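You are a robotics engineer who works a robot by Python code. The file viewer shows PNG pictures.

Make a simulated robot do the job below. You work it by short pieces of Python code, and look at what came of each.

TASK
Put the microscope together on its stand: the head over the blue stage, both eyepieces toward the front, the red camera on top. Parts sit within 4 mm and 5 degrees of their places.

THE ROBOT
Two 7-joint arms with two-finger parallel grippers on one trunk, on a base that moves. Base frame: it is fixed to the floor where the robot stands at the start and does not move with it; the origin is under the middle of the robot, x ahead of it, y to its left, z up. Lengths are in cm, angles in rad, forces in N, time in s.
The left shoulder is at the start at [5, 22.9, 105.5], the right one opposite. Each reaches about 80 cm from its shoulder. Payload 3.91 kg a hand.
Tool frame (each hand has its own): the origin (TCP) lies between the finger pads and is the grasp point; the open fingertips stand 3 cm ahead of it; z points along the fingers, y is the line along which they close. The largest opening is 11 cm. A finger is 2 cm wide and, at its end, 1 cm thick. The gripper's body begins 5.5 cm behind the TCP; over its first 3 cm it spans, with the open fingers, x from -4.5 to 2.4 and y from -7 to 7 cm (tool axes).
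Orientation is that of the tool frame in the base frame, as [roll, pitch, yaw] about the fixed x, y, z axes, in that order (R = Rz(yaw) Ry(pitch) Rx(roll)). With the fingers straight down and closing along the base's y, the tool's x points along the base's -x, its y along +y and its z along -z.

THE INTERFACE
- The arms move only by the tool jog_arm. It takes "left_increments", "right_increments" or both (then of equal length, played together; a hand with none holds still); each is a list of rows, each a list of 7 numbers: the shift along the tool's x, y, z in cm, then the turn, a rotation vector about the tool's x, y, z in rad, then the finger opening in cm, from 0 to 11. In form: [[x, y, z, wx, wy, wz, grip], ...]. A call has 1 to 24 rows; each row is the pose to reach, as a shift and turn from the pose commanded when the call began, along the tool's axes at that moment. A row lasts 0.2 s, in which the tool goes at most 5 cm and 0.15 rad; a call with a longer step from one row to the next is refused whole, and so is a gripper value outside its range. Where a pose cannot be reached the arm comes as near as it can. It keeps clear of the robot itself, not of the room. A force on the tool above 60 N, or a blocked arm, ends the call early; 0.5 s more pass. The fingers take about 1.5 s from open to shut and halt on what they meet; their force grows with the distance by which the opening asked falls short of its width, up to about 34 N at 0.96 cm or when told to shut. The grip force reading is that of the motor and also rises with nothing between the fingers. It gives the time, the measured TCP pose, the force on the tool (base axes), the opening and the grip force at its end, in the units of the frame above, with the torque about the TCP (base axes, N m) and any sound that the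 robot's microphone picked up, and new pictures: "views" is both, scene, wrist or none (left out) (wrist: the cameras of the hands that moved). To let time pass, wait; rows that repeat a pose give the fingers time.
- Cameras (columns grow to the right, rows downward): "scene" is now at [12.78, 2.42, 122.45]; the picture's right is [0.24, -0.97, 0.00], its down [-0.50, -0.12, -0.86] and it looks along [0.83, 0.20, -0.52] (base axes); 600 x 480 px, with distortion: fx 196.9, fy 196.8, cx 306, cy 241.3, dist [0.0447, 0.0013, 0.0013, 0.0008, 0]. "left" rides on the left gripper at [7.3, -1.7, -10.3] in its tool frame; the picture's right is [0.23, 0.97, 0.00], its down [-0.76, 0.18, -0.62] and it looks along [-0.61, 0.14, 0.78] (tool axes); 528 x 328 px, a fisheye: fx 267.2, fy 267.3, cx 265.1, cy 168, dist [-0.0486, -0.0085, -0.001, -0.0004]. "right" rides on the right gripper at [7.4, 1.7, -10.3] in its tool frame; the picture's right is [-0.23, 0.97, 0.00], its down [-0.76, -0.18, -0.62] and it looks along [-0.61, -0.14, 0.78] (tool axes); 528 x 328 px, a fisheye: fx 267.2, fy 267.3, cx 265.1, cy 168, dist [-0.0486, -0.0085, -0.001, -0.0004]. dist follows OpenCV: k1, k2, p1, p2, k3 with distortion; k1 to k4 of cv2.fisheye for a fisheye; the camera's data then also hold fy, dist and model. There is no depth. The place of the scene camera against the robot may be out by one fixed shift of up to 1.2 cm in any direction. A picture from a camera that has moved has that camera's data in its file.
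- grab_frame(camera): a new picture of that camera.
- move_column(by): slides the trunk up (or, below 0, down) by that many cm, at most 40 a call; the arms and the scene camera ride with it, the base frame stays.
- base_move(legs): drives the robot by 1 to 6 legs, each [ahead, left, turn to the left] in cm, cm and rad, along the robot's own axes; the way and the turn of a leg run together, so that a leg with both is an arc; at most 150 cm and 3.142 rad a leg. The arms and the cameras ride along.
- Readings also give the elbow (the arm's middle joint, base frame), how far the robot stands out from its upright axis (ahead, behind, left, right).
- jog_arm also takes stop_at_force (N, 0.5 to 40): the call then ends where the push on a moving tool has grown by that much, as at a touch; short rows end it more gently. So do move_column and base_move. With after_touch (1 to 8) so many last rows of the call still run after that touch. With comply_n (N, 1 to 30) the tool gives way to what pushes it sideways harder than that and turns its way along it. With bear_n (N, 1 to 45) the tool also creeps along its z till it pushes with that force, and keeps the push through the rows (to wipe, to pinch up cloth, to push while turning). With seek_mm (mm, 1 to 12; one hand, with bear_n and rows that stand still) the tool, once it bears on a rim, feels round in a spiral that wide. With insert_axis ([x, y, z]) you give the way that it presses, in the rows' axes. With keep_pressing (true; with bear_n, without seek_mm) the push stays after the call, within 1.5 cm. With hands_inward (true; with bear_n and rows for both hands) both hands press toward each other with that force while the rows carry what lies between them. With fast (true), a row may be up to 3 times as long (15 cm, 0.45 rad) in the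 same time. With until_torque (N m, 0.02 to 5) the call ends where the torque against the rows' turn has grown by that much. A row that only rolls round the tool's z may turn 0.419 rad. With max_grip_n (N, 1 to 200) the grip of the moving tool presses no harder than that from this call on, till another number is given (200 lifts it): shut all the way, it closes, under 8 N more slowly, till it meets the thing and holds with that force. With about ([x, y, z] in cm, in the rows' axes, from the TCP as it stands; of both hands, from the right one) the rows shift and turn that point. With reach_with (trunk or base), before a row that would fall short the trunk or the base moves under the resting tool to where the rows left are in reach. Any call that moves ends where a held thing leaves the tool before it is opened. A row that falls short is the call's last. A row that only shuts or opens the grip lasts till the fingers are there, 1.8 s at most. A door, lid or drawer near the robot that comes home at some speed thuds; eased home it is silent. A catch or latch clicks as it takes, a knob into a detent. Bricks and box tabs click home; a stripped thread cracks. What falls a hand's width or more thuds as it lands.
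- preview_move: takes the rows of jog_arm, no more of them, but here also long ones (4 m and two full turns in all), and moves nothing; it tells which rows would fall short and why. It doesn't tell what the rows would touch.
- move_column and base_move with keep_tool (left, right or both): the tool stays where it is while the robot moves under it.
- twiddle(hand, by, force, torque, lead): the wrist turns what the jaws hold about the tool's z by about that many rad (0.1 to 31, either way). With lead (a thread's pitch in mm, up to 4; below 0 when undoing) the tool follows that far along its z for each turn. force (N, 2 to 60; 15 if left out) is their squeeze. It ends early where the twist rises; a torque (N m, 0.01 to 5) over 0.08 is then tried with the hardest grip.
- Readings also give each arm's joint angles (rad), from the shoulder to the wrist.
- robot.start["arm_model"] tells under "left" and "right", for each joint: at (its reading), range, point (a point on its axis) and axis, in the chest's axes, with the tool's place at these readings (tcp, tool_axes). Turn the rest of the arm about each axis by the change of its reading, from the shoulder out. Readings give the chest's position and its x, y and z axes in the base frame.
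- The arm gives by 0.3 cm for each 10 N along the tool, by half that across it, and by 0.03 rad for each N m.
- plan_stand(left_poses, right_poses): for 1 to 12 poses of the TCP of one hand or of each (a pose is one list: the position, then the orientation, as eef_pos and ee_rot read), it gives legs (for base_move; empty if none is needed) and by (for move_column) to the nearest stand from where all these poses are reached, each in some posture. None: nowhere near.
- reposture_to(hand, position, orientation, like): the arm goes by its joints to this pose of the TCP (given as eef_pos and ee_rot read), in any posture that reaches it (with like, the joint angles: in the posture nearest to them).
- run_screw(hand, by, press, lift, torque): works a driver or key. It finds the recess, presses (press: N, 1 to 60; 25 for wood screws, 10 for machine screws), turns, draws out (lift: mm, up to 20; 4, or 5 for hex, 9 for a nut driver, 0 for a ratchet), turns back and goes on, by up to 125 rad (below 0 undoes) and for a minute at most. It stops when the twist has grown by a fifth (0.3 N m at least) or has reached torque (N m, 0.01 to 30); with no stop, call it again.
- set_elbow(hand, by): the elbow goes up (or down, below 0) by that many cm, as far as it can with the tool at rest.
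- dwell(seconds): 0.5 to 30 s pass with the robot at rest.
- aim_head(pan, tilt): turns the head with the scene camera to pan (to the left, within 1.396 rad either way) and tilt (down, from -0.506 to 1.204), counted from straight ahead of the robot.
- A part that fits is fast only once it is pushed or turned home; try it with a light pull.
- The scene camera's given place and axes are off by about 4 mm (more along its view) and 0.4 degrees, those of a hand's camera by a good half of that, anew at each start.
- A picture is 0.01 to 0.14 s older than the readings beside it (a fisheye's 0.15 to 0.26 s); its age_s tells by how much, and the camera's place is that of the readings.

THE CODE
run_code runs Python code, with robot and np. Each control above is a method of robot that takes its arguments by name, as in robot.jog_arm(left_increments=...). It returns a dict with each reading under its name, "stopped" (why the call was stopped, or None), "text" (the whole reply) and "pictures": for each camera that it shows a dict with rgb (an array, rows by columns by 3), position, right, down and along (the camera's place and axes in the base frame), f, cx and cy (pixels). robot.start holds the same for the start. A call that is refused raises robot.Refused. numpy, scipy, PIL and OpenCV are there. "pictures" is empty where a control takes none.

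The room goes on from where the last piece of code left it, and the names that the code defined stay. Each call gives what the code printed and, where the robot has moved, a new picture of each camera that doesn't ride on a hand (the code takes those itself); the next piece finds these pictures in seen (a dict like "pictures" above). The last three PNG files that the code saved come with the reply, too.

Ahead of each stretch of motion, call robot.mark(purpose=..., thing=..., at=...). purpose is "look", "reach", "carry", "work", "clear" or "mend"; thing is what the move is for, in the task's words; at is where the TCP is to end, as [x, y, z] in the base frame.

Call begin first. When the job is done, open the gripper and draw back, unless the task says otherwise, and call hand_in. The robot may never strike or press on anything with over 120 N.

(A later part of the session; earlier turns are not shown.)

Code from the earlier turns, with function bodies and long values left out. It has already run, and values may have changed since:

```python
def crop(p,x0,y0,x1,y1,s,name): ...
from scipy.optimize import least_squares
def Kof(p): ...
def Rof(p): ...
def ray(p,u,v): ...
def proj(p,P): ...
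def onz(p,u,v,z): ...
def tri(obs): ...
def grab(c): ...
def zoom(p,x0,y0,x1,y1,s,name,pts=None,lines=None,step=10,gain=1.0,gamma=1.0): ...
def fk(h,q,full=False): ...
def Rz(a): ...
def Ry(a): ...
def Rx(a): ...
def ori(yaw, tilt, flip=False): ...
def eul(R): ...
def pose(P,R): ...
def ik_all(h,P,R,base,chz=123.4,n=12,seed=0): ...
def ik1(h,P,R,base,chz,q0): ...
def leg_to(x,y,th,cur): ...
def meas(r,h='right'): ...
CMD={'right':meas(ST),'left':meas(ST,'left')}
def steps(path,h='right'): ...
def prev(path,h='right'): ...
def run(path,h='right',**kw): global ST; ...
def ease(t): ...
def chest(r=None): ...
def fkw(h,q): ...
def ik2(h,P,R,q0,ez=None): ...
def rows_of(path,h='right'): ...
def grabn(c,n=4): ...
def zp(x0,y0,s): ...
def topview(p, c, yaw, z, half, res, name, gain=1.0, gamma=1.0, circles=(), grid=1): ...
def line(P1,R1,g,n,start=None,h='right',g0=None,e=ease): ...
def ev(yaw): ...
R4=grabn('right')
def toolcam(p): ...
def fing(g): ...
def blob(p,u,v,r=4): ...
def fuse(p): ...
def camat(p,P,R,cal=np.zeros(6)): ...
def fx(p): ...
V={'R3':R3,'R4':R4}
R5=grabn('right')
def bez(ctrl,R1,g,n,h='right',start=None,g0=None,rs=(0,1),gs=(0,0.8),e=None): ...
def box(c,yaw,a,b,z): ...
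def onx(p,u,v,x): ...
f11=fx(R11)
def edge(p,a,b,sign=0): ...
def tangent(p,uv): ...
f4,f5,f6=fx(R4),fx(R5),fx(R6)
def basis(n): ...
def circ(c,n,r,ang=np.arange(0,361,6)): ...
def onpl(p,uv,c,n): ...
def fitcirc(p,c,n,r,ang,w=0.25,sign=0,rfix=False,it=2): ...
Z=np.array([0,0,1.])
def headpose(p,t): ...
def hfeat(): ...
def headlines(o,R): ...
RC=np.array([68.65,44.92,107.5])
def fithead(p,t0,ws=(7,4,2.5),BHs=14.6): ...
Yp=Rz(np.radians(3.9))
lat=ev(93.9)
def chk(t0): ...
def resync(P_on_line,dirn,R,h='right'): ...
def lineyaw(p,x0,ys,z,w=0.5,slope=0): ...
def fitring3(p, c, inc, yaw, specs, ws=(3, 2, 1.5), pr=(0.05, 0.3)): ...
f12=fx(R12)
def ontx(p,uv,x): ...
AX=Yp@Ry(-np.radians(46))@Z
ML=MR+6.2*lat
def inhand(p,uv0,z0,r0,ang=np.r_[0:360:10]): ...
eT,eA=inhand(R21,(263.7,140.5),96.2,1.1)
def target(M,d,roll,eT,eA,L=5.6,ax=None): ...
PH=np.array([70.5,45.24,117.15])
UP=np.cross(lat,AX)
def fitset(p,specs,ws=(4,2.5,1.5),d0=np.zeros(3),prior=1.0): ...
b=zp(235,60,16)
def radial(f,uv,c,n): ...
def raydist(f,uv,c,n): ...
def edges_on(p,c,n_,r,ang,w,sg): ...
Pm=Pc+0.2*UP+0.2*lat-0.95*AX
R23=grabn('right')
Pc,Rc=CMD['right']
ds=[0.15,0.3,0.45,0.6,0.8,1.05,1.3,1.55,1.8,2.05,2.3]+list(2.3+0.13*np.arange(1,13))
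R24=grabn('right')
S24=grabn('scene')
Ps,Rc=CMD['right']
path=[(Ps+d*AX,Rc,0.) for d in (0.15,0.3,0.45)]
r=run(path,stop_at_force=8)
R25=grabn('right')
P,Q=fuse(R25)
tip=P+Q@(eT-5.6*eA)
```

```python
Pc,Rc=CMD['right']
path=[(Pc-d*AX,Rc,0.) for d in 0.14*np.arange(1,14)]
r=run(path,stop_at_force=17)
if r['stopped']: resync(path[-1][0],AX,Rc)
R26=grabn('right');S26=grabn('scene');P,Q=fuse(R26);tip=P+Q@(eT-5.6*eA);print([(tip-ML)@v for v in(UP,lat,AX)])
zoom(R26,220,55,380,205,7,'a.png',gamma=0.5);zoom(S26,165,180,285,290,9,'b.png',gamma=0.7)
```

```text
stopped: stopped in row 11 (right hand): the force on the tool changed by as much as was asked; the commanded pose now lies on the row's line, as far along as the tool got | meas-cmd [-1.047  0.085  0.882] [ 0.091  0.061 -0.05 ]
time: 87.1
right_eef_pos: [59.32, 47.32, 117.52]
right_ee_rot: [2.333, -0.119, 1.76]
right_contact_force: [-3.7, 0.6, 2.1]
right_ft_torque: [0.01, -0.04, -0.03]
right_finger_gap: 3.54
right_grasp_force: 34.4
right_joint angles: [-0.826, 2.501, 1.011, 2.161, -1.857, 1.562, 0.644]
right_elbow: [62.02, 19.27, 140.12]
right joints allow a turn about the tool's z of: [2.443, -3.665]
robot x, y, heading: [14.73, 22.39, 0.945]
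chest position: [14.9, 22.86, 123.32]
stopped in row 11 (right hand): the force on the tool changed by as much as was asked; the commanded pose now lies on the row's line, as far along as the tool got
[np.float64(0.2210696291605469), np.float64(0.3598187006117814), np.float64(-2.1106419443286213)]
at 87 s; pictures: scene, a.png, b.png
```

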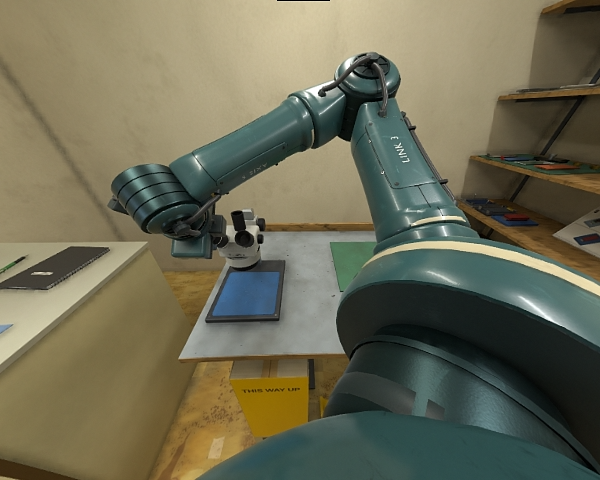

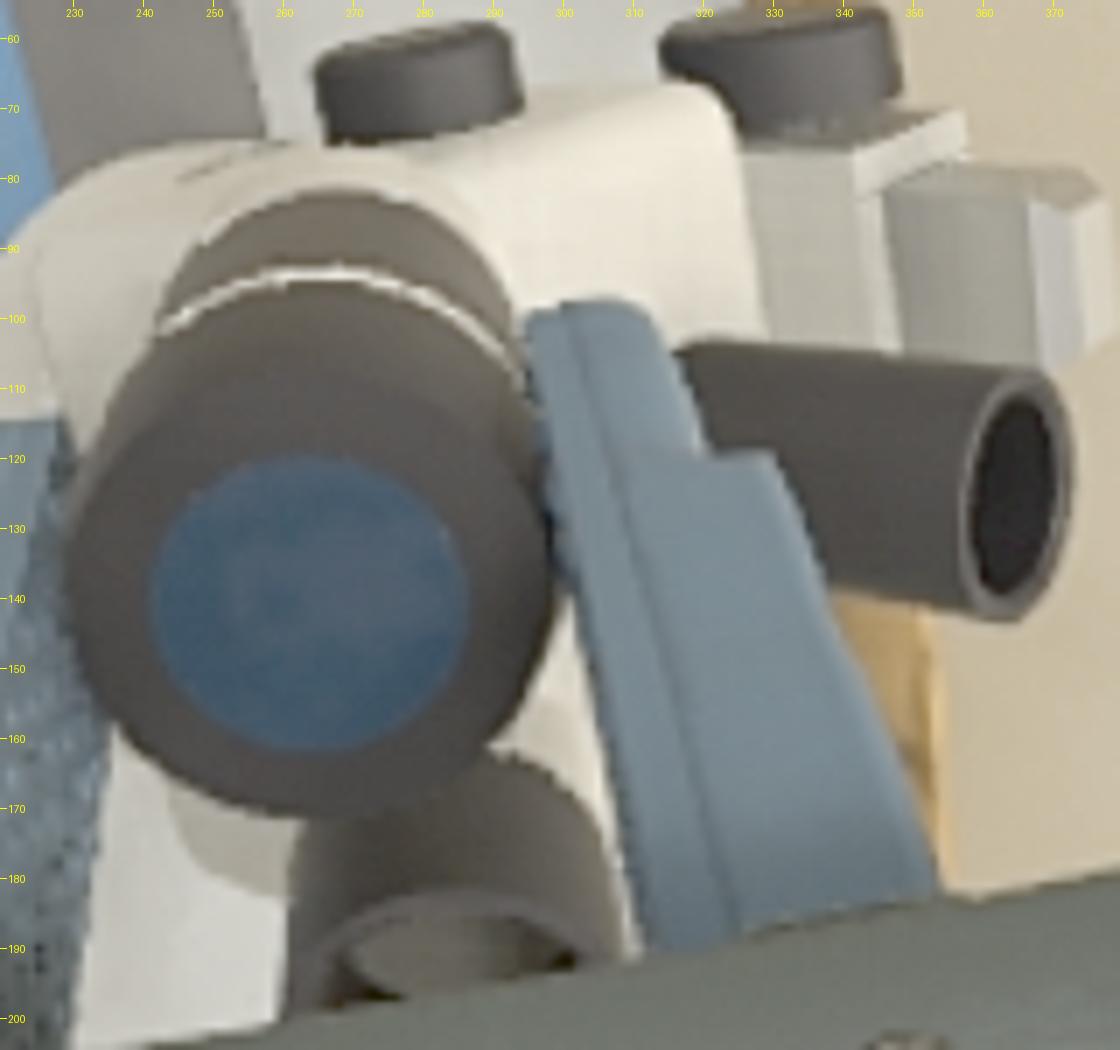

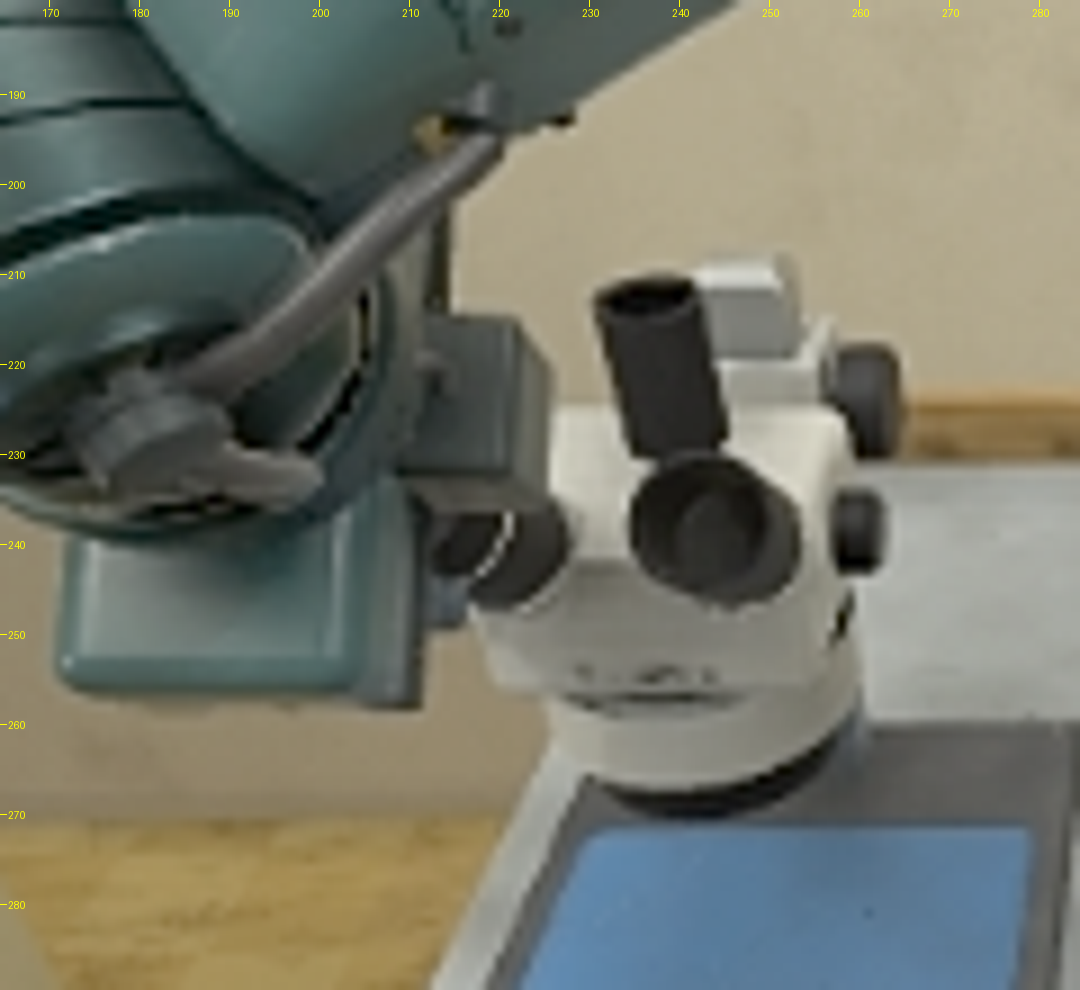

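```python
SEAT=(CMD['right'][0].copy(),Rc.copy());ML2=ML+0.27*UP+0.3*lat+0.25*AX;MR2=ML2-6.2*lat
Pc,Rc=CMD['right']
Re2=ori(-10,10,1);Ge2=np.array([90.05,-7.15,96.8])-0.53*ev(-10);Hv=Ge2-6*Re2[:,2]
U=Pc+3.6*AX-4.5*lat
p1=[(Pc,Rc,5.4)]+bez([Pc+3.2*AX,U],Rc,5.4,5,g0=5.4)
p2=bez([U+[-1,-16,1],[84,-5,116],Hv],Re2,6.,21,start=(U,Rc),g0=5.4,rs=(0.1,0.95))
t=robot.preview_move(right_increments=rows_of(p1[-3:]+p2))['text'];print(t,steps(p1+p2))
pre2,Ri2=target(MR2,1.3,90,eT,eA)
p3=bez([Ge2+[-1,0,14],[62,12,119],pre2+[-2,-8,1.5],pre2],Ri2,0.,10,start=(Ge2,Re2),g0=0,rs=(0.15,0.92))
print(robot.preview_move(right_increments=rows_of(p1[-1:]+p2[2::3]+[(Ge2,Re2,0.)]+p3+[(pre2-4*AX,Ri2,0.)]))['text'])
if t.startswith('every') and steps(p1+p2)[0]<5 and steps(p1+p2)[1]<0.15:
    robot.mark(purpose='clear',thing='first eyepiece',at=U.tolist())
    r=run(p1);R27=grabn('right',3);V['R27']=R27
    robot.mark(purpose='reach',thing='second eyepiece',at=Ge2.tolist())
    r=run(p2);R28=grabn('right');S28=grabn('scene');V['R28']=R28
    zoom(R27,150,0,400,210,5,'a.png',gamma=0.5);zoom(R28,0,0,528,328,2.5,'b.png',step=20,gamma=0.7);zoom(S28,175,190,285,290,9,'c.png',gamma=0.7)
```

```text
right hand would fall short: row 9, 10, 11, 12, 13, 14, 15 (row 9: joint 4 at its end (1 is at the shoulder); short by 3.6 cm and 0.105 rad; another posture of the arm reaches the last pose; with reach_with the robot looks for a place from which the rows are in reach) (np.float64(4.610621898306896), 0.13503380832735654)
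right hand would fall short: row 3, 4, 5, 15, 16, 17, 18, 19, 20 (row 3: joint 4 at its end (1 is at the shoulder); short by 3.3 cm and 0.087 rad; another posture of the arm reaches the last pose; with reach_with the robot looks for a place from which the rows are in reach)
at 87 s; pictures: scene
```

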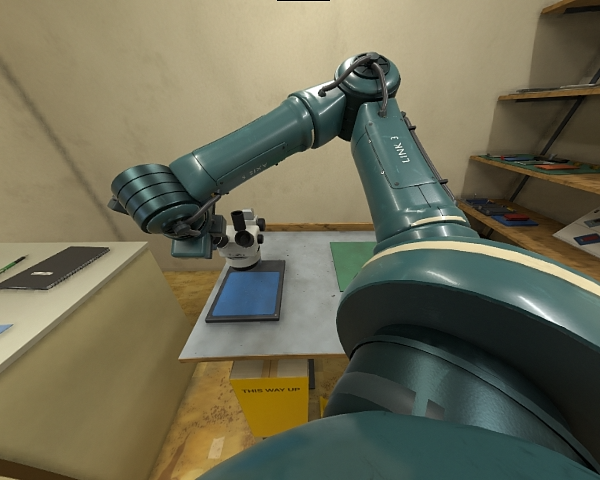

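```python
from scipy.spatial import cKDTree
def cylpts(c,n,r,a,b): return np.vstack([circ(np.array(c)+t*np.array(n),n,r,np.r_[0:360:20]) for t in np.arange(a,b+.01,0.5)]+[circ(np.array(c)+b*np.array(n),n,r/2,np.r_[0:360:30])])
def grid(x,y,z,s=0.7): return np.stack(np.meshgrid(*[np.linspace(a,b,max(2,int((b-a)/s)+1)) for a,b in(x,y,z)]),-1).reshape(-1,3)
def scope(eL,eR,cam=False):
    return np.vstack([cylpts(ML2,AX,1.85,-4,3.1*eL),cylpts(MR2,AX,1.85,-4,3.1*eR),cylpts(PH,Z,1.5,-5,0),grid((-4.7,4.7),(-5.7,5.7),(-5,5))@Yp.T+RC,grid((9,13.2),(-4.5,4.5),(-2.5,3.6))@Yp.T+RC,grid((10,12.2),(-1.5,1.5),(-15,6.7))@Yp.T+RC]+([cylpts(PH,Z,2.6,0,5.5)] if cam else []))
def handpts(g): return np.vstack([grid((-1,1),(g/2,g/2+1.5),(-5.5,3.1)),grid((-1,1),(-g/2-1.5,-g/2),(-5.5,3.1)),grid((-4.5,2.4),(-7,7),(-12,-5.5),1.2),grid((2,10.5),(-2,5),(-14,-8.5),1.2)])
def clear(path,pts,extra=None):
    T_=cKDTree(pts);return np.array([T_.query((handpts(max(g,3.5)) if extra is None else np.vstack([handpts(max(g,3.5)),extra]))@R.T+P)[0].min() for P,R,g in path]).round(1)
p2=bez([U+[1,-11,1],[84,22,120],[86,-7,116],Hv],Re2,6.,22,start=(U,Rc),g0=5.4,rs=(0.05,0.85))
t=robot.preview_move(right_increments=rows_of(p1[-2:]+p2))['text'];print(t,steps(p1+p2),clear(p1+p2,scope(1,0)))
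p3=bez([Ge2+[-1,0,14],[84,22,120],pre2+[0,-11,1.5],pre2],Ri2,0.,10,start=(Ge2,Re2),g0=0,rs=(0.15,0.95))
print(robot.preview_move(right_increments=rows_of(p1[-1:]+p2[3::3]+[(Ge2,Re2,0.)]+p3+[(pre2-4*AX,Ri2,0.),(pre2+1*AX,Ri2,0.)]))['text'])
```

```text
every row is in reach (np.float64(4.44474024654294), 0.13701255895260875) [ 0.8  0.8  0.8  1.5  2.6  3.1  3.4  4.2  4.1  3.5  3.6  5.   7.   9.6 12.  15.  17.7 20.8 24.4 27.9 30.9 33.7 36.  37.9 39.  39.5 39.6 39.6]
every row is in reach
at 87 s; pictures: scene
```

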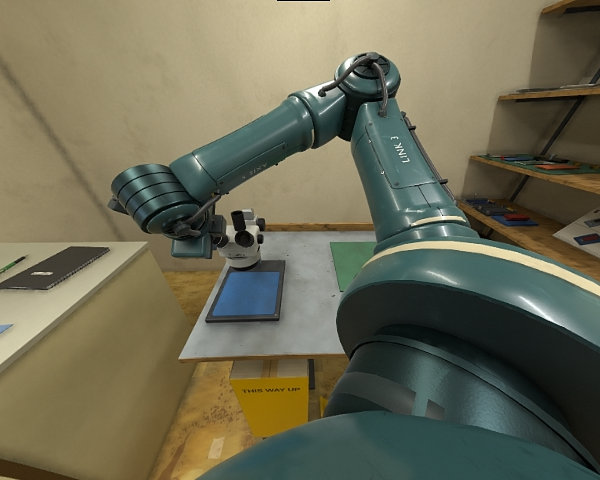

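```python
robot.mark(purpose='clear',thing='first eyepiece',at=U.tolist())
r=run(p1);R27=grabn('right',3);V['R27']=R27
t=robot.preview_move(right_increments=rows_of(p2))['text'];print(t)
if t.startswith('every') and not r['stopped']:
    robot.mark(purpose='reach',thing='second eyepiece',at=Ge2.tolist())
    r=run(p2);R28=grabn('right');S28=grabn('scene');V['R28']=R28
    zoom(R27,150,0,400,210,5,'a.png',gamma=0.5);zoom(R28,0,0,528,328,2.5,'b.png',step=20,gamma=0.7);zoom(S28,175,190,285,290,9,'c.png',gamma=0.7)
```

```text
stopped: None | meas-cmd [ 0.186  0.258 -0.163] [ 0.08   0.117 -0.043]
time: 89.3
right_eef_pos: [57.3, 42.76, 119.92]
right_ee_rot: [2.334, -0.119, 1.76]
right_contact_force: [-0.4, -0.6, 0.6]
right_ft_torque: [-0.02, -0.01, 0.02]
right_finger_gap: 5.46
right_grasp_force: 0.0
right_joint angles: [-0.714, 2.416, 1.056, 2.32, -1.761, 1.641, 0.667]
right_elbow: [61.59, 15.82, 141.02]
right joints allow a turn about the tool's z of: [2.269, -3.665]
robot x, y, heading: [14.72, 22.39, 0.945]
chest position: [15.04, 22.93, 123.25]
every row is in reach
stopped: None | meas-cmd [ 0.068  0.117 -0.379] [-0.093 -0.011 -0.1  ]
time: 94.2
right_eef_pos: [88.57, -6.76, 102.33]
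right_ee_rot: [3.14, -0.175, -0.176]
right_contact_force: [0.1, -0.4, -0.1]
right_ft_torque: [-0.02, -0.05, -0.01]
right_finger_gap: 6.05
right_grasp_force: 0.0
right_joint angles: [-0.688, 1.147, 1.175, 1.19, -2.107, 1.667, 0.314]
right_elbow: [56.22, -8.81, 114.46]
right joints allow a turn about the tool's z of: [2.967, -3.316]
robot x, y, heading: [14.72, 22.39, 0.945]
chest position: [15.02, 22.93, 123.3]
at 94 s; pictures: scene, a.png, b.png, c.png
```

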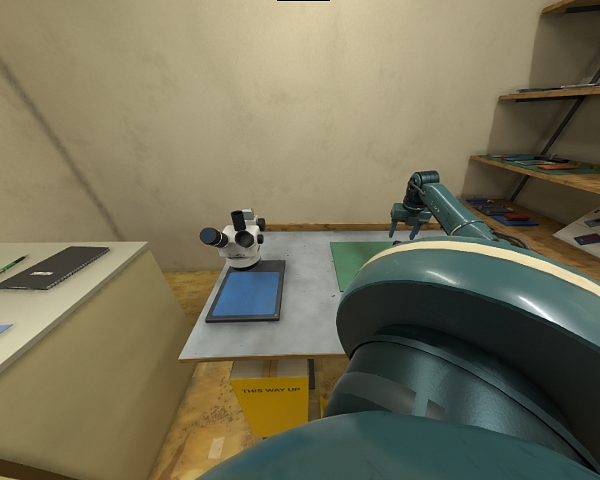

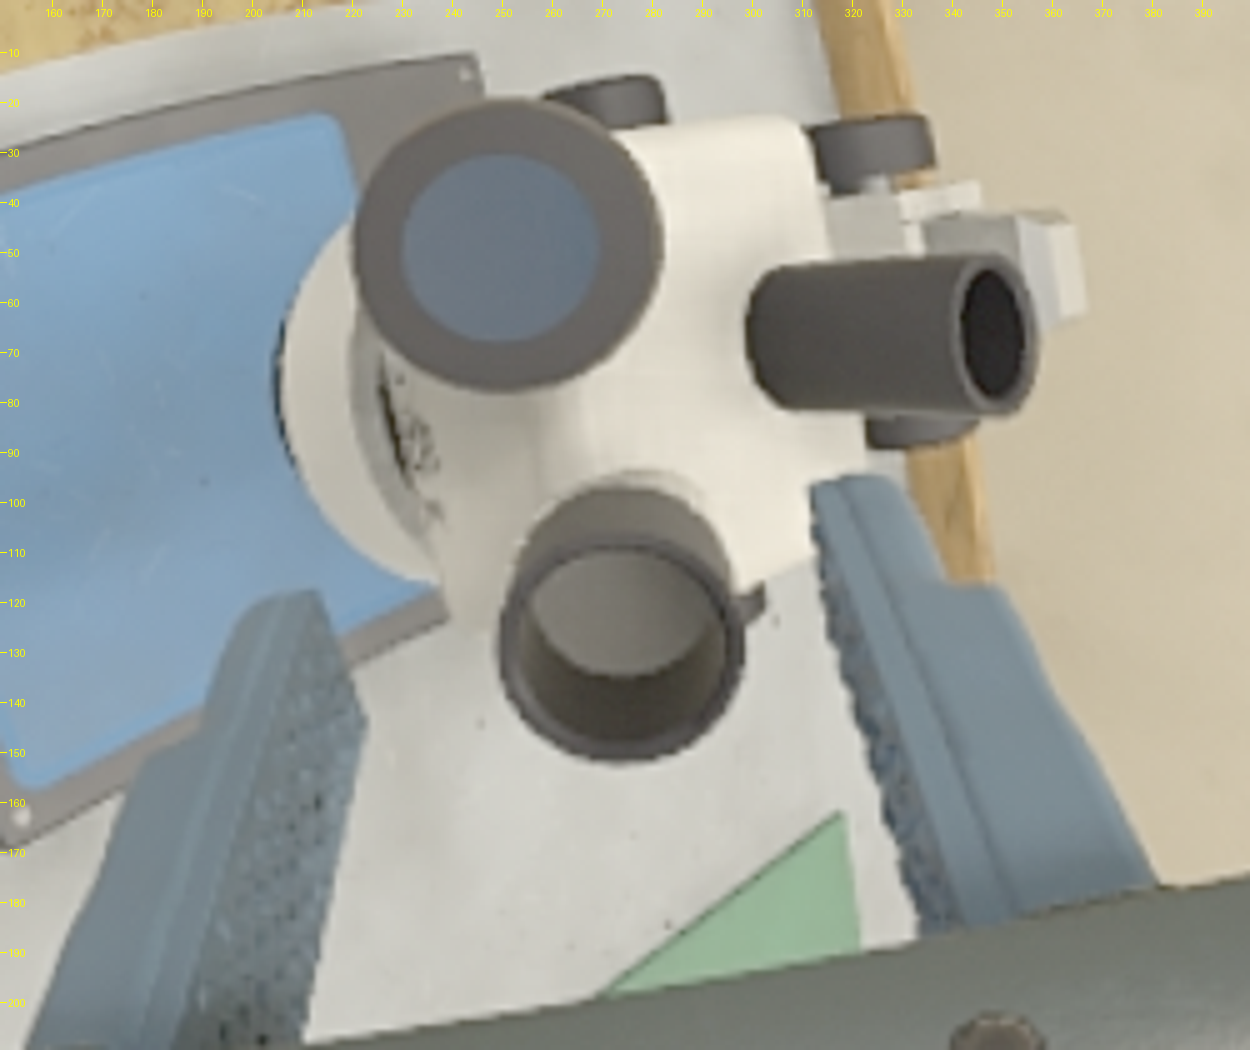

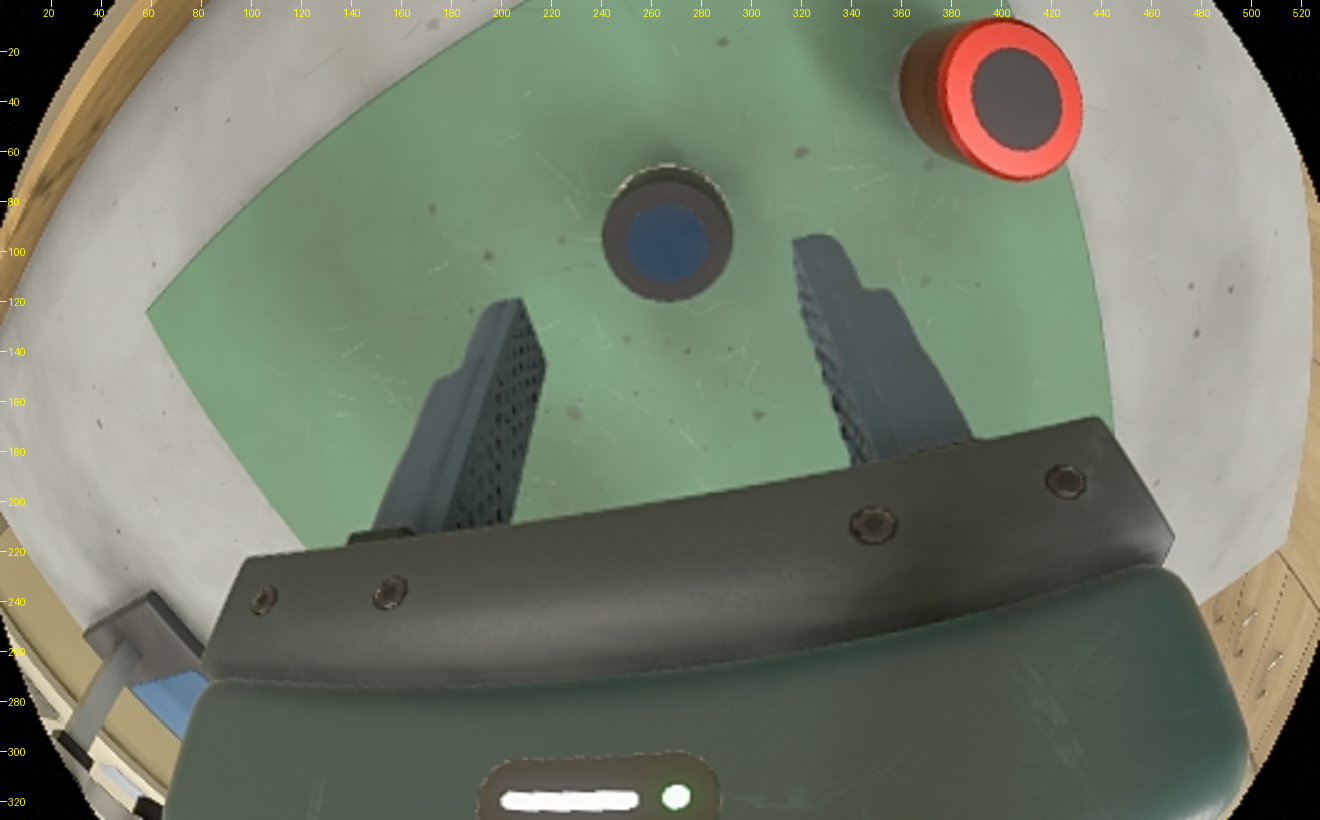

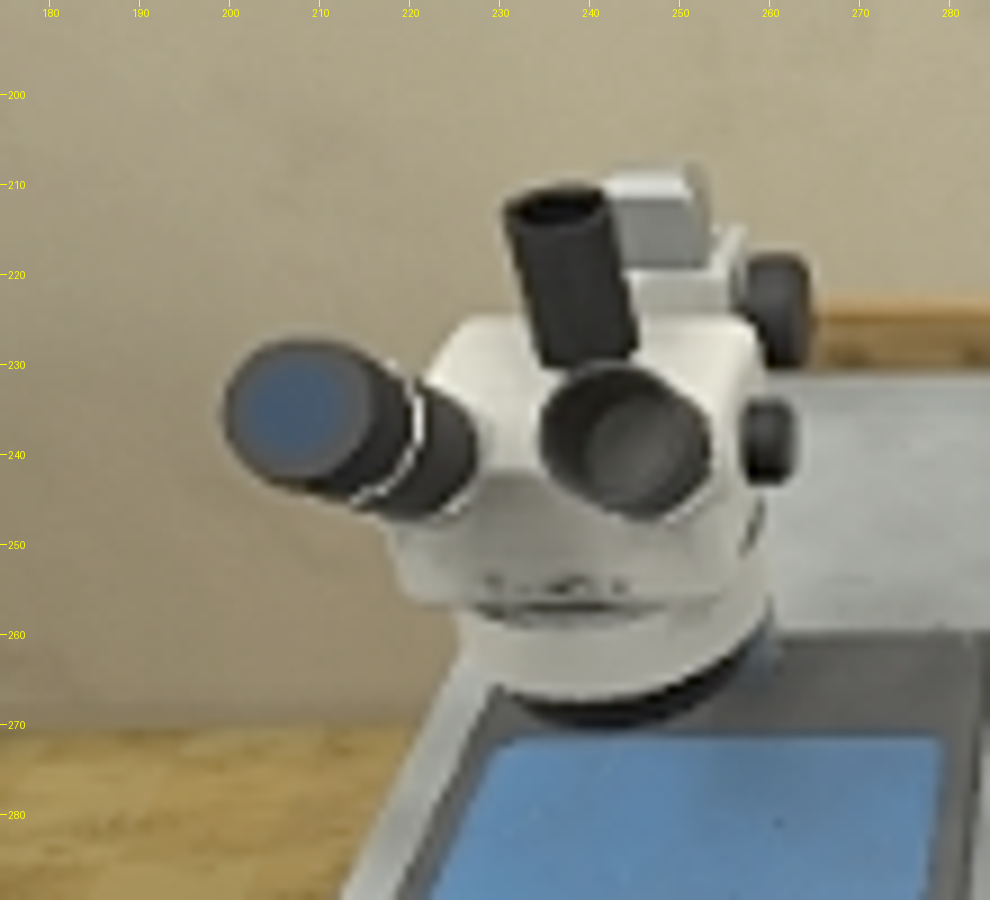

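```python
f27=fx(R27);f28=fx(R28)
cm,rr,e,uv=fitcirc(f27,MR2,AX,1.8,np.r_[165:375:7],w=0.2,sign=1);print('MR',cm,rr,e,[(cm-MR2)@v for v in(UP,lat,AX)])
cl,rl,e,uv=fitcirc(f27,ML2+3.2*AX,AX,1.1,np.r_[0:360:10],w=0.3);cl2=f27['position']+(cl-f27['position'])*1.1/rl;print('lensL',rl,e,[(cl2-ML2)@v for v in(UP,lat,AX)])
ce,rr,e,uv=fitcirc(f28,onz(f28,266,96.3,96.3),Z,1.1,np.r_[0:360:10],w=0.25);ce2=f28['position']+(ce-f28['position'])*1.1/rr;off=fuse(R28)[0]-R28['cmd'][0];print(ce,rr,e,ce2,off)
Ge2=np.array([ce2[0],ce2[1],np.clip(ce2[2],96.0,96.5)+0.5])-0.55*ev(-10)-off
r=run(line(Ge2,Re2,5.0,6)+[(Ge2,Re2,0.)]);R29=grabn('right');V['R29']=R29;zoom(R29,0,0,528,328,2.5,'a.png',gamma=0.6,step=20)
eT2,eA2=inhand(R29,(263.7,140.5),96.2,1.1);print(eT,eT2,eA,eA2)
```

```text
MR [ 62.53   41.83  115.052] 1.843894013511499 0.009805919235997829 [np.float64(-0.02263879970560268), np.float64(-0.11947356188910256), np.float64(-1.251231796257603e-15)]
lensL 1.1036360932084095 0.00549367989415861 [np.float64(0.0288034297136162), np.float64(-0.028679302022046063), np.float64(3.2500146114567237)]
[90.043 -7.286 96.3  ] 1.095936449774651 0.008369667426085359 [90.029 -7.278 96.235] [ 0.072  0.061 -0.366]
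stopped: None | meas-cmd [-0.205 -0.017 -0.411] [-0.093 -0.011 -0.1  ]
time: 96.5
right_eef_pos: [89.21, -7.26, 96.69]
right_ee_rot: [3.14, -0.175, -0.176]
right_contact_force: [-1.0, -0.3, 0.5]
right_ft_torque: [0.0, 0.01, -0.03]
right_finger_gap: 3.57
right_grasp_force: 34.3
right_joint angles: [-0.639, 1.129, 1.004, 1.098, -2.079, 1.51, 0.293]
right_elbow: [56.07, -8.22, 113.32]
right joints allow a turn about the tool's z of: [2.967, -3.316]
robot x, y, heading: [14.72, 22.39, 0.945]
chest position: [15.02, 22.93, 123.3]
top [89.733 -7.344 96.183] 1.098423819577581 0.008059024741965848 rel [ 0.498 -0.191 -0.534]
[0.539 0.055 0.583] [0.428 0.064 0.618] [ 0.168 -0.001 -0.986] [ 0.173  0.002 -0.985]
at 97 s; pictures: scene, a.png
```

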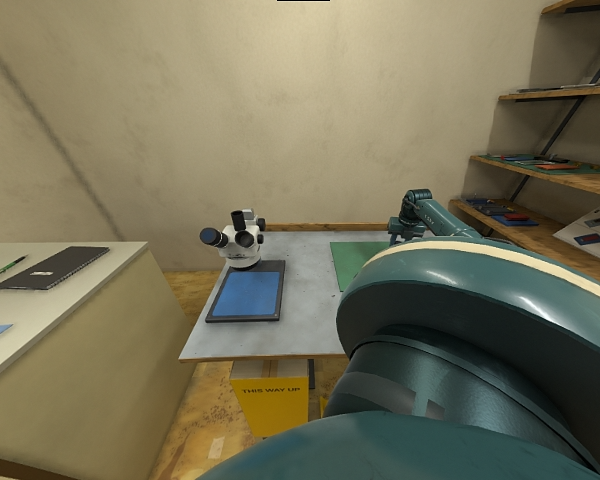

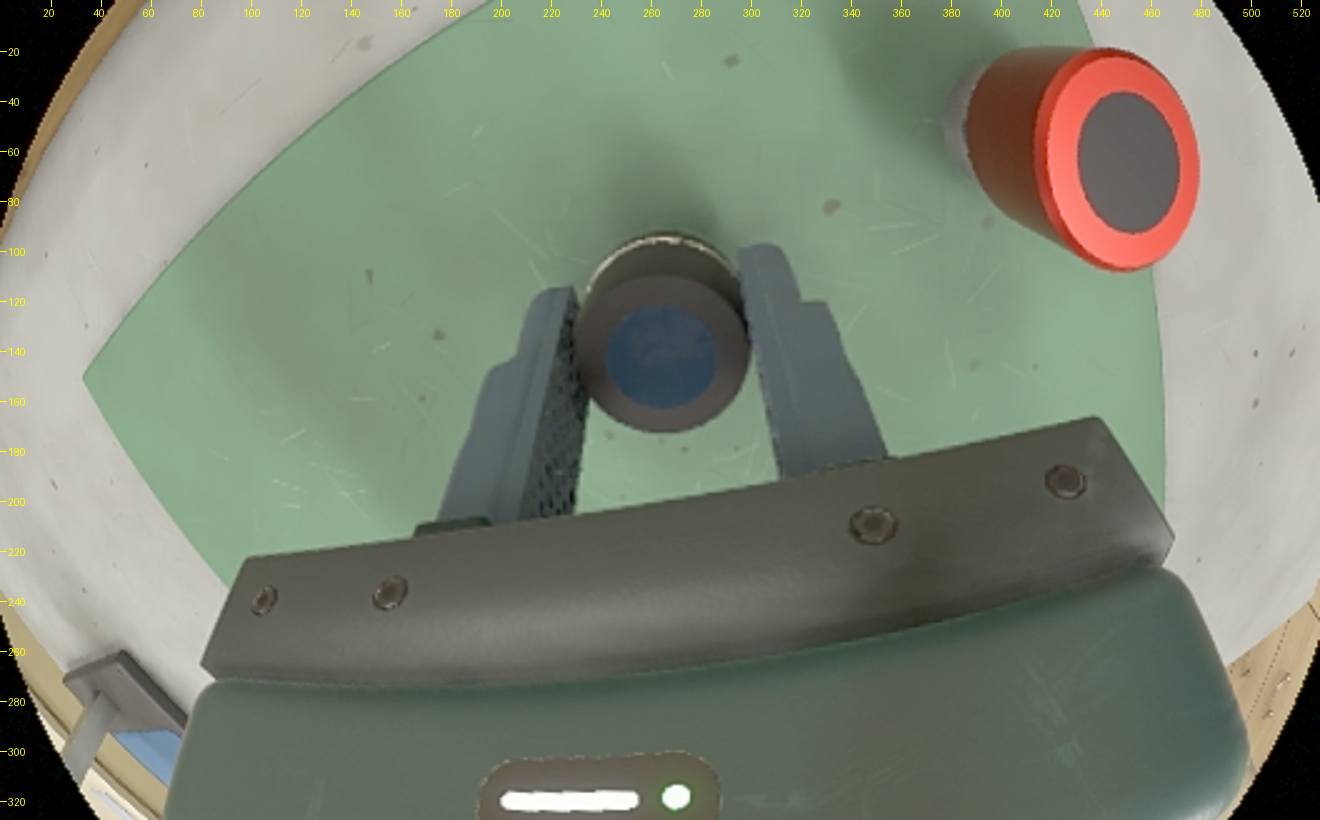

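```python
MR3=MR2-0.1*lat
pre2,Ri2=target(MR3,1.3,90,eT2,eA2);pre2=pre2-np.array([0.08,0.12,-0.08])
Pc,Rc=CMD['right']
path=bez([Pc+[-1,0,14],[86,20,120],pre2+[-1.5,-12,2],pre2],Ri2,0.,24,rs=(0.15,0.95))
ex=cylpts(eT2,-eA2,1.7,0,5.6)
cl_=clear(path,scope(1,0),ex);print(cl_)
t=robot.preview_move(right_increments=rows_of(path))['text'];print(t,steps(path))
t2=robot.preview_move(right_increments=rows_of(path[2:]+[(pre2-4*AX,Ri2,0.),(pre2+AX,Ri2,0.)]))['text'];print(t2)
if t.startswith('every') and t2.startswith('every') and steps(path)[0]<5 and steps(path)[1]<0.15 and cl_.min()>1.0:
    robot.mark(purpose='carry',thing='second eyepiece',at=(pre2-3.7*AX).tolist())
    r=run(path);R30=grabn('right');S30=grabn('scene');V['R30']=R30
    P,Q=fuse(R30);tip=P+Q@(eT2-5.6*eA2);print([(tip-MR3)@v for v in(UP,lat,AX)],np.degrees([Q@eA2@UP,Q@eA2@lat]))
    zoom(R30,200,0,380,190,6,'a.png',gamma=0.5,lines=[proj(fx(R30),l) for l in [circ(MR3,AX,1.84),circ(cl2,AX,1.1)]]);zoom(R30,235,60,305,120,16,'b.png',gamma=0.5,step=5)
```

```text
[40.2 40.  39.7 38.8 37.4 35.6 33.3 30.9 28.1 24.8 21.5 18.8 16.4 14.1 11.9 10.6  8.5  6.6  4.5  2.3  1.6  1.6  1.5  1.4]
every row is in reach (np.float64(4.242073325156048), 0.12586094483852894)
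every row is in reach
stopped: None | meas-cmd [ 0.1    0.185 -0.195] [ 0.262  0.32  -0.425]
time: 101.6
right_eef_pos: [57.22, 41.02, 120.07]
right_ee_rot: [2.334, -0.126, 1.757]
right_contact_force: [0.4, -0.1, -1.0]
right_ft_torque: [0.0, 0.01, 0.01]
right_finger_gap: 3.57
right_grasp_force: 33.9
right_joint angles: [-0.686, 2.365, 1.054, 2.375, -1.754, 1.66, 0.674]
right_elbow: [62.07, 14.29, 140.96]
right joints allow a turn about the tool's z of: [2.443, -3.665]
robot x, y, heading: [14.72, 22.39, 0.945]
chest position: [15.02, 22.94, 123.3]
[np.float64(0.00010718131140977218), np.float64(0.034579753918053326), np.float64(1.1589822562028924)] [0.289 0.151]
at 102 s; pictures: scene, a.png, b.png
```

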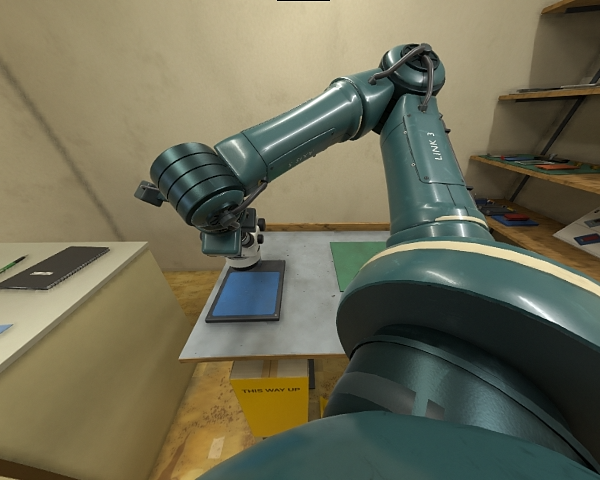

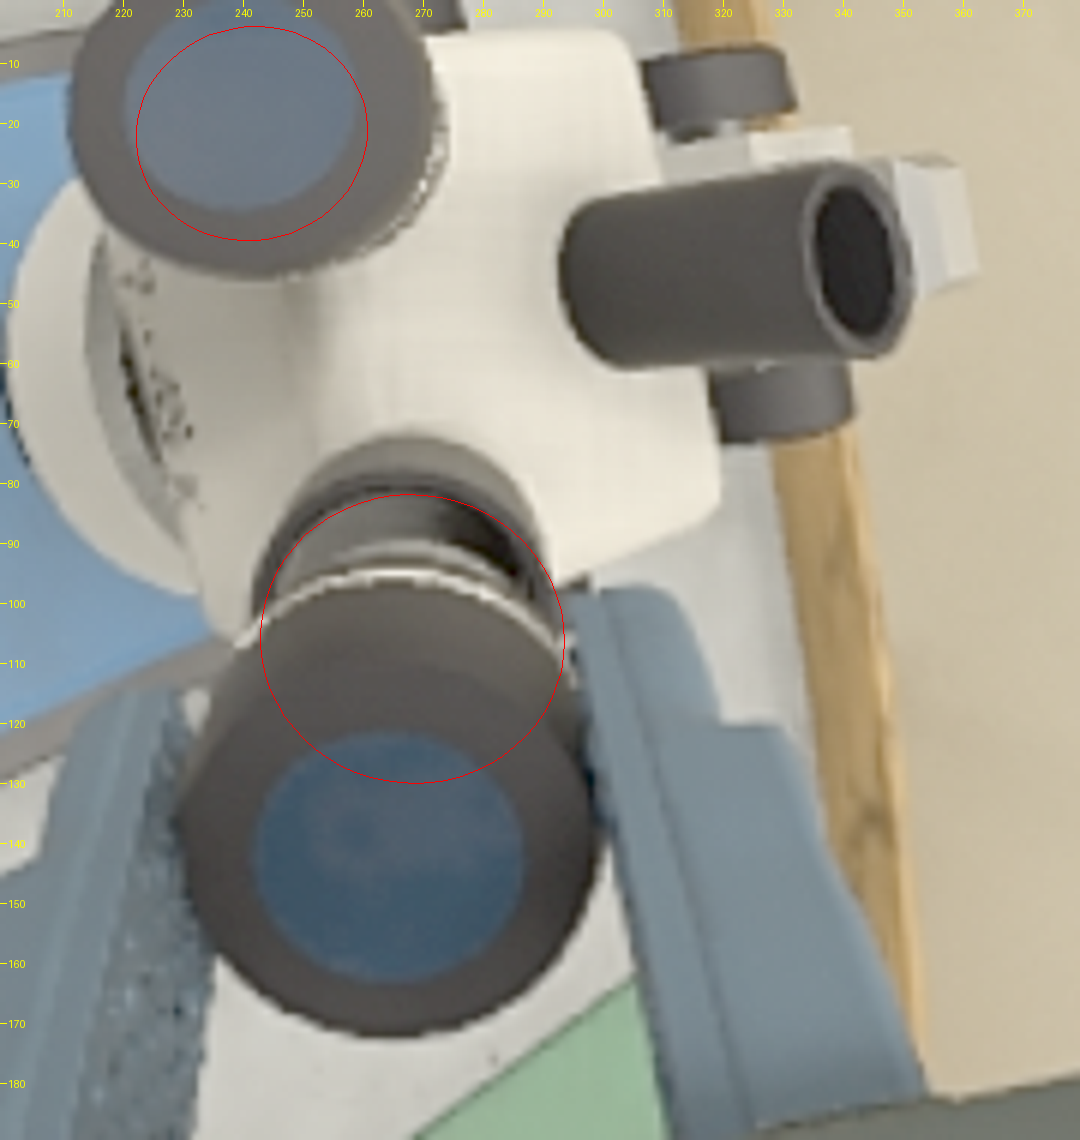

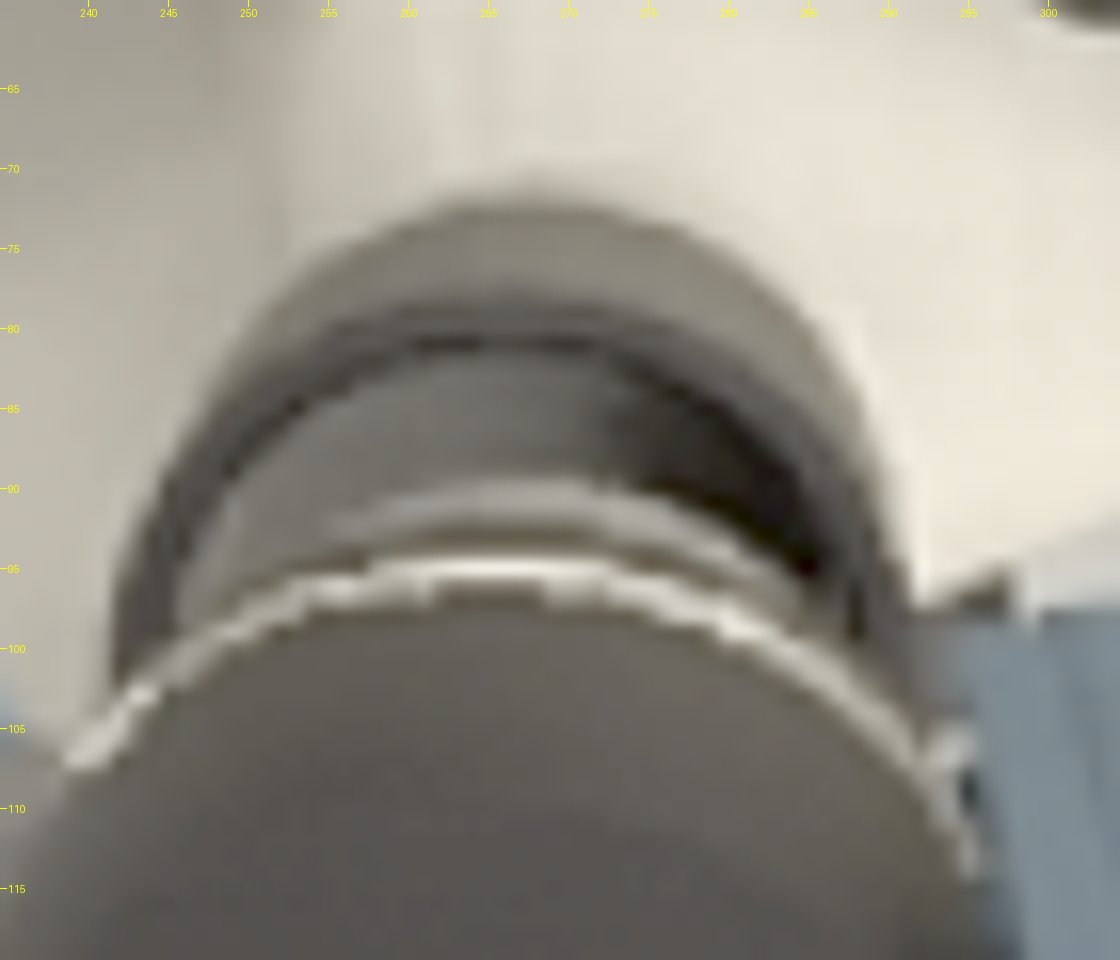

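```python
f30=fx(R30)
uvL=[b(*q) for q in[(520,343),(440,347),(350,375),(290,408),(228,470),(180,545),(620,356),(855,600)]]
d0=0.3*lat
uvS=[edge(R30,(239,97),(245,97.5)),edge(R30,(287.5,93.5),(294,92))]
uvB=edges_on(R30,MR3+d0-3.3*AX,AX,1.85,np.r_[40:135:8],3,1)
def res(x):
    d=x[0]*UP+x[1]*lat
    return np.r_[radial(f30,uvL,MR3+d,AX)-1.672,raydist(f30,uvS,MR3+d,AX)-1.85,radial(f30,uvB,MR3+d-3.318*AX,AX)-1.85]
s=least_squares(res,[0,.3],loss='cauchy',f_scale=0.03);print(s.x,np.median(np.abs(s.fun)))
du=s.x[0]-(tip-MR3)@UP-0.03;dl=s.x[1]-(tip-MR3)@lat-0.02;print(du,dl)
Pc,Rc=CMD['right'];Pm=Pc+du*UP+dl*lat-0.95*AX
r=run(line(Pm,Rc,0.,4),stop_at_force=3);R31=grabn('right');V['R31']=R31
zoom(R31,235,60,305,110,16,'b.png',gamma=0.5,step=5)
P,Q=fuse(R31);tip=P+Q@(eT2-5.6*eA2);print([(tip-MR3)@v for v in(UP,lat,AX)])
```

```text
[-0.058  0.275] 0.011372256551700044
-0.08858563593586422 0.22091690907209233
stopped: None | meas-cmd [ 0.105  0.182 -0.252] [ 0.329  0.275 -0.546]
time: 102.8
right_eef_pos: [57.83, 41.28, 119.29]
right_ee_rot: [2.333, -0.127, 1.755]
right_contact_force: [0.0, 0.3, -0.7]
right_ft_torque: [-0.01, -0.03, -0.03]
right_finger_gap: 3.57
right_grasp_force: 34.0
right_joint angles: [-0.702, 2.361, 1.033, 2.372, -1.787, 1.644, 0.675]
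right_elbow: [62.41, 14.44, 140.22]
right joints allow a turn about the tool's z of: [2.443, -3.665]
robot x, y, heading: [14.72, 22.39, 0.945]
chest position: [15.03, 22.93, 123.3]
[np.float64(-0.1524097149549157), np.float64(0.29766078236998667), np.float64(0.1865428214631671)]
at 103 s; pictures: scene, b.png
```

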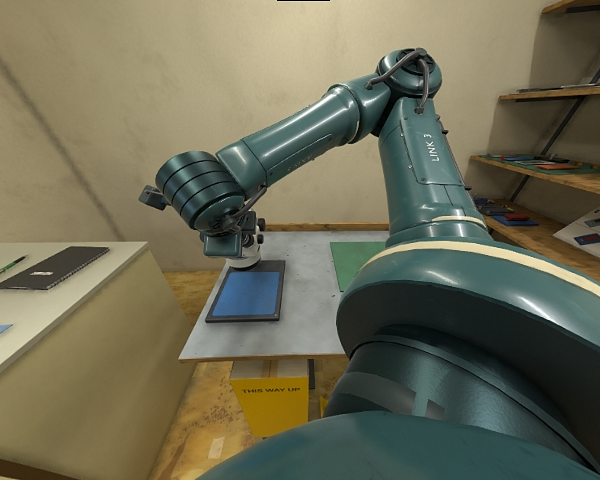

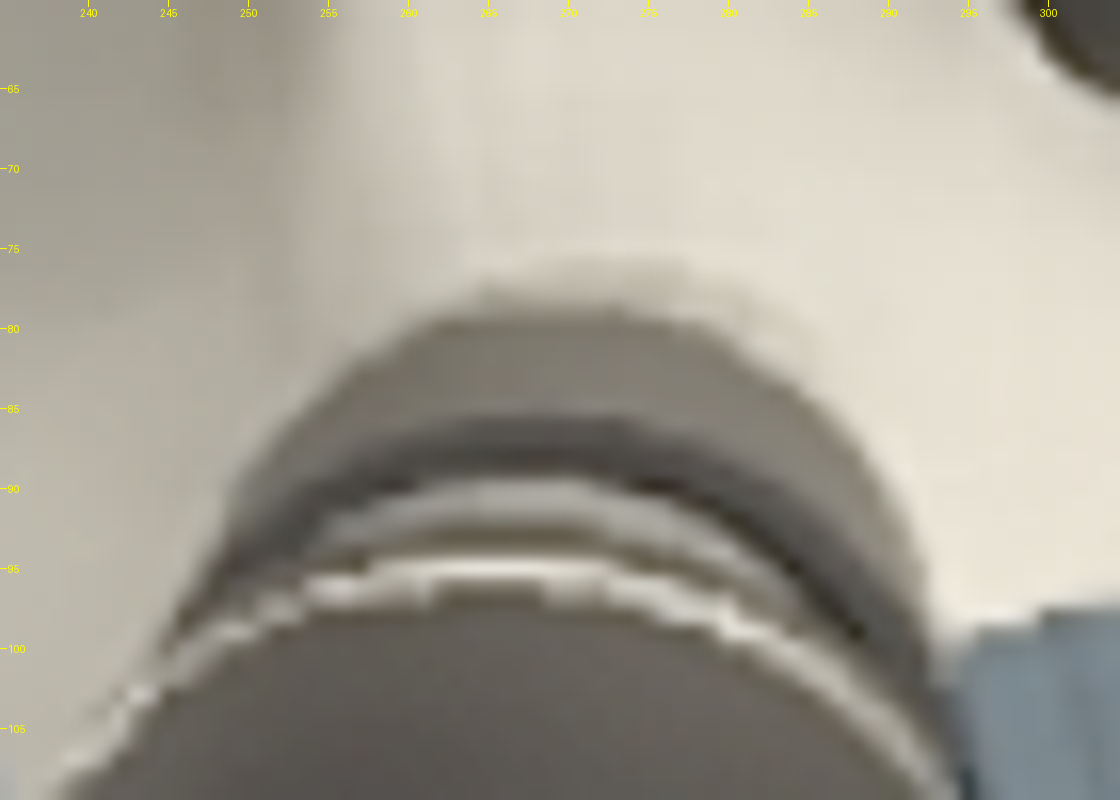

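```python
Pc,Rc=CMD['right']
ds=[0.15,0.3,0.45,0.6,0.8,1.05,1.3,1.55,1.8,2.05,2.3]+list(2.3+0.13*np.arange(1,13))
path=[(Pc+(-0.07*lat+0.05*UP)*min(1,d/0.3)-d*AX,Rc,0.) for d in ds]
robot.mark(purpose='work',thing='second eyepiece',at=(Pc-2.6*AX).tolist())
r=run(path,stop_at_force=11)
if r['stopped']: resync(path[-1][0],AX,Rc)
R32=grabn('right');S32=grabn('scene');V['R32']=R32
P,Q=fuse(R32);tip=P+Q@(eT2-5.6*eA2);print([(tip-MR3)@v for v in(UP,lat,AX)])
zoom(R32,200,0,380,190,6,'a.png',gamma=0.5)
# red camera
f29=fx(R29)
CC,e=tri([(f4,516.5,121.5),(f28,406,38.7),(f29,451,64.5)]);print(CC,e)
for nm,f in(('11',f11),('12',f12),('28',f28),('29',f29)):
    for z in(98.2,98.8):
        print(nm,fitcirc(f,[CC[0],CC[1],z],Z,1.4,np.r_[0:360:10] if nm>'2' else np.r_[130:230:6],w=0.45)[:3])
zoom(R4,455,75,528,155,12,'b.png',gamma=0.6,lines=[proj(f4,circ([CC[0],CC[1],z],Z,r_,np.r_[0:190:6])) for z,r_ in[(90.6,1.15),(92.6,1.8),(94,2.4),(CC[2],2.4)]])
zoom(R5,485,110,528,190,12,'c.png',gamma=0.6)
```

```text
stopped: stopped in row 19 (right hand): the force on the tool changed by as much as was asked; the commanded pose now lies on the row's line, as far along as the tool got | meas-cmd [-0.785 -0.04   0.824] [ 0.284  0.208 -0.553]
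time: 107.1
right_eef_pos: [59.75, 41.18, 117.72]
right_ee_rot: [2.332, -0.126, 1.755]
right_contact_force: [-3.9, -0.9, 1.9]
right_ft_torque: [-0.05, -0.03, -0.03]
right_finger_gap: 3.57
right_grasp_force: 34.3
right_joint angles: [-0.726, 2.32, 0.965, 2.368, -1.874, 1.607, 0.654]
right_elbow: [63.16, 13.57, 139.41]
right joints allow a turn about the tool's z of: [2.443, -3.665]
robot x, y, heading: [14.72, 22.39, 0.945]
chest position: [14.81, 22.81, 123.33]
stopped in row 19 (right hand): the force on the tool changed by as much as was asked; the commanded pose now lies on the row's line, as far along as the tool got
[np.float64(-0.004089840534717605), np.float64(0.007079541011377337), np.float64(-2.3053741146555176)]
[ 90.909 -17.735  97.064] [array([0.2, 0.9]), array([-0.5,  0.9]), array([-0.3, -2.7])]
11 (array([ 90.539, -17.995,  98.2  ]), np.float64(1.3937215844248534), np.float64(0.00685755526673093))
11 (array([ 90.326, -17.961,  98.8  ]), np.float64(1.3316531583498796), np.float64(0.0032416866175870584))
12 (array([ 90.451, -17.712,  98.2  ]), np.float64(1.4157799177420622), np.float64(0.0027115641218002917))
12 (array([ 90.274, -17.698,  98.8  ]), np.float64(1.3661652713880257), np.float64(0.002496602633700107))
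28 (array([ 90.881, -17.619,  98.2  ]), np.float64(1.7399777513327537), np.float64(0.06601966272910054))
28 (array([ 91.007, -17.326,  98.8  ]), np.float64(1.6600994161406588), np.float64(0.065640863281765))
29 (array([ 90.957, -17.301,  98.2  ]), np.float64(1.639269539062126), np.float64(0.09548803879601031))
29 (array([ 90.932, -17.383,  98.8  ]), np.float64(1.0776930379931353), np.float64(0.06954378042215859))
at 107 s; pictures: scene, a.png, b.png, c.png
```

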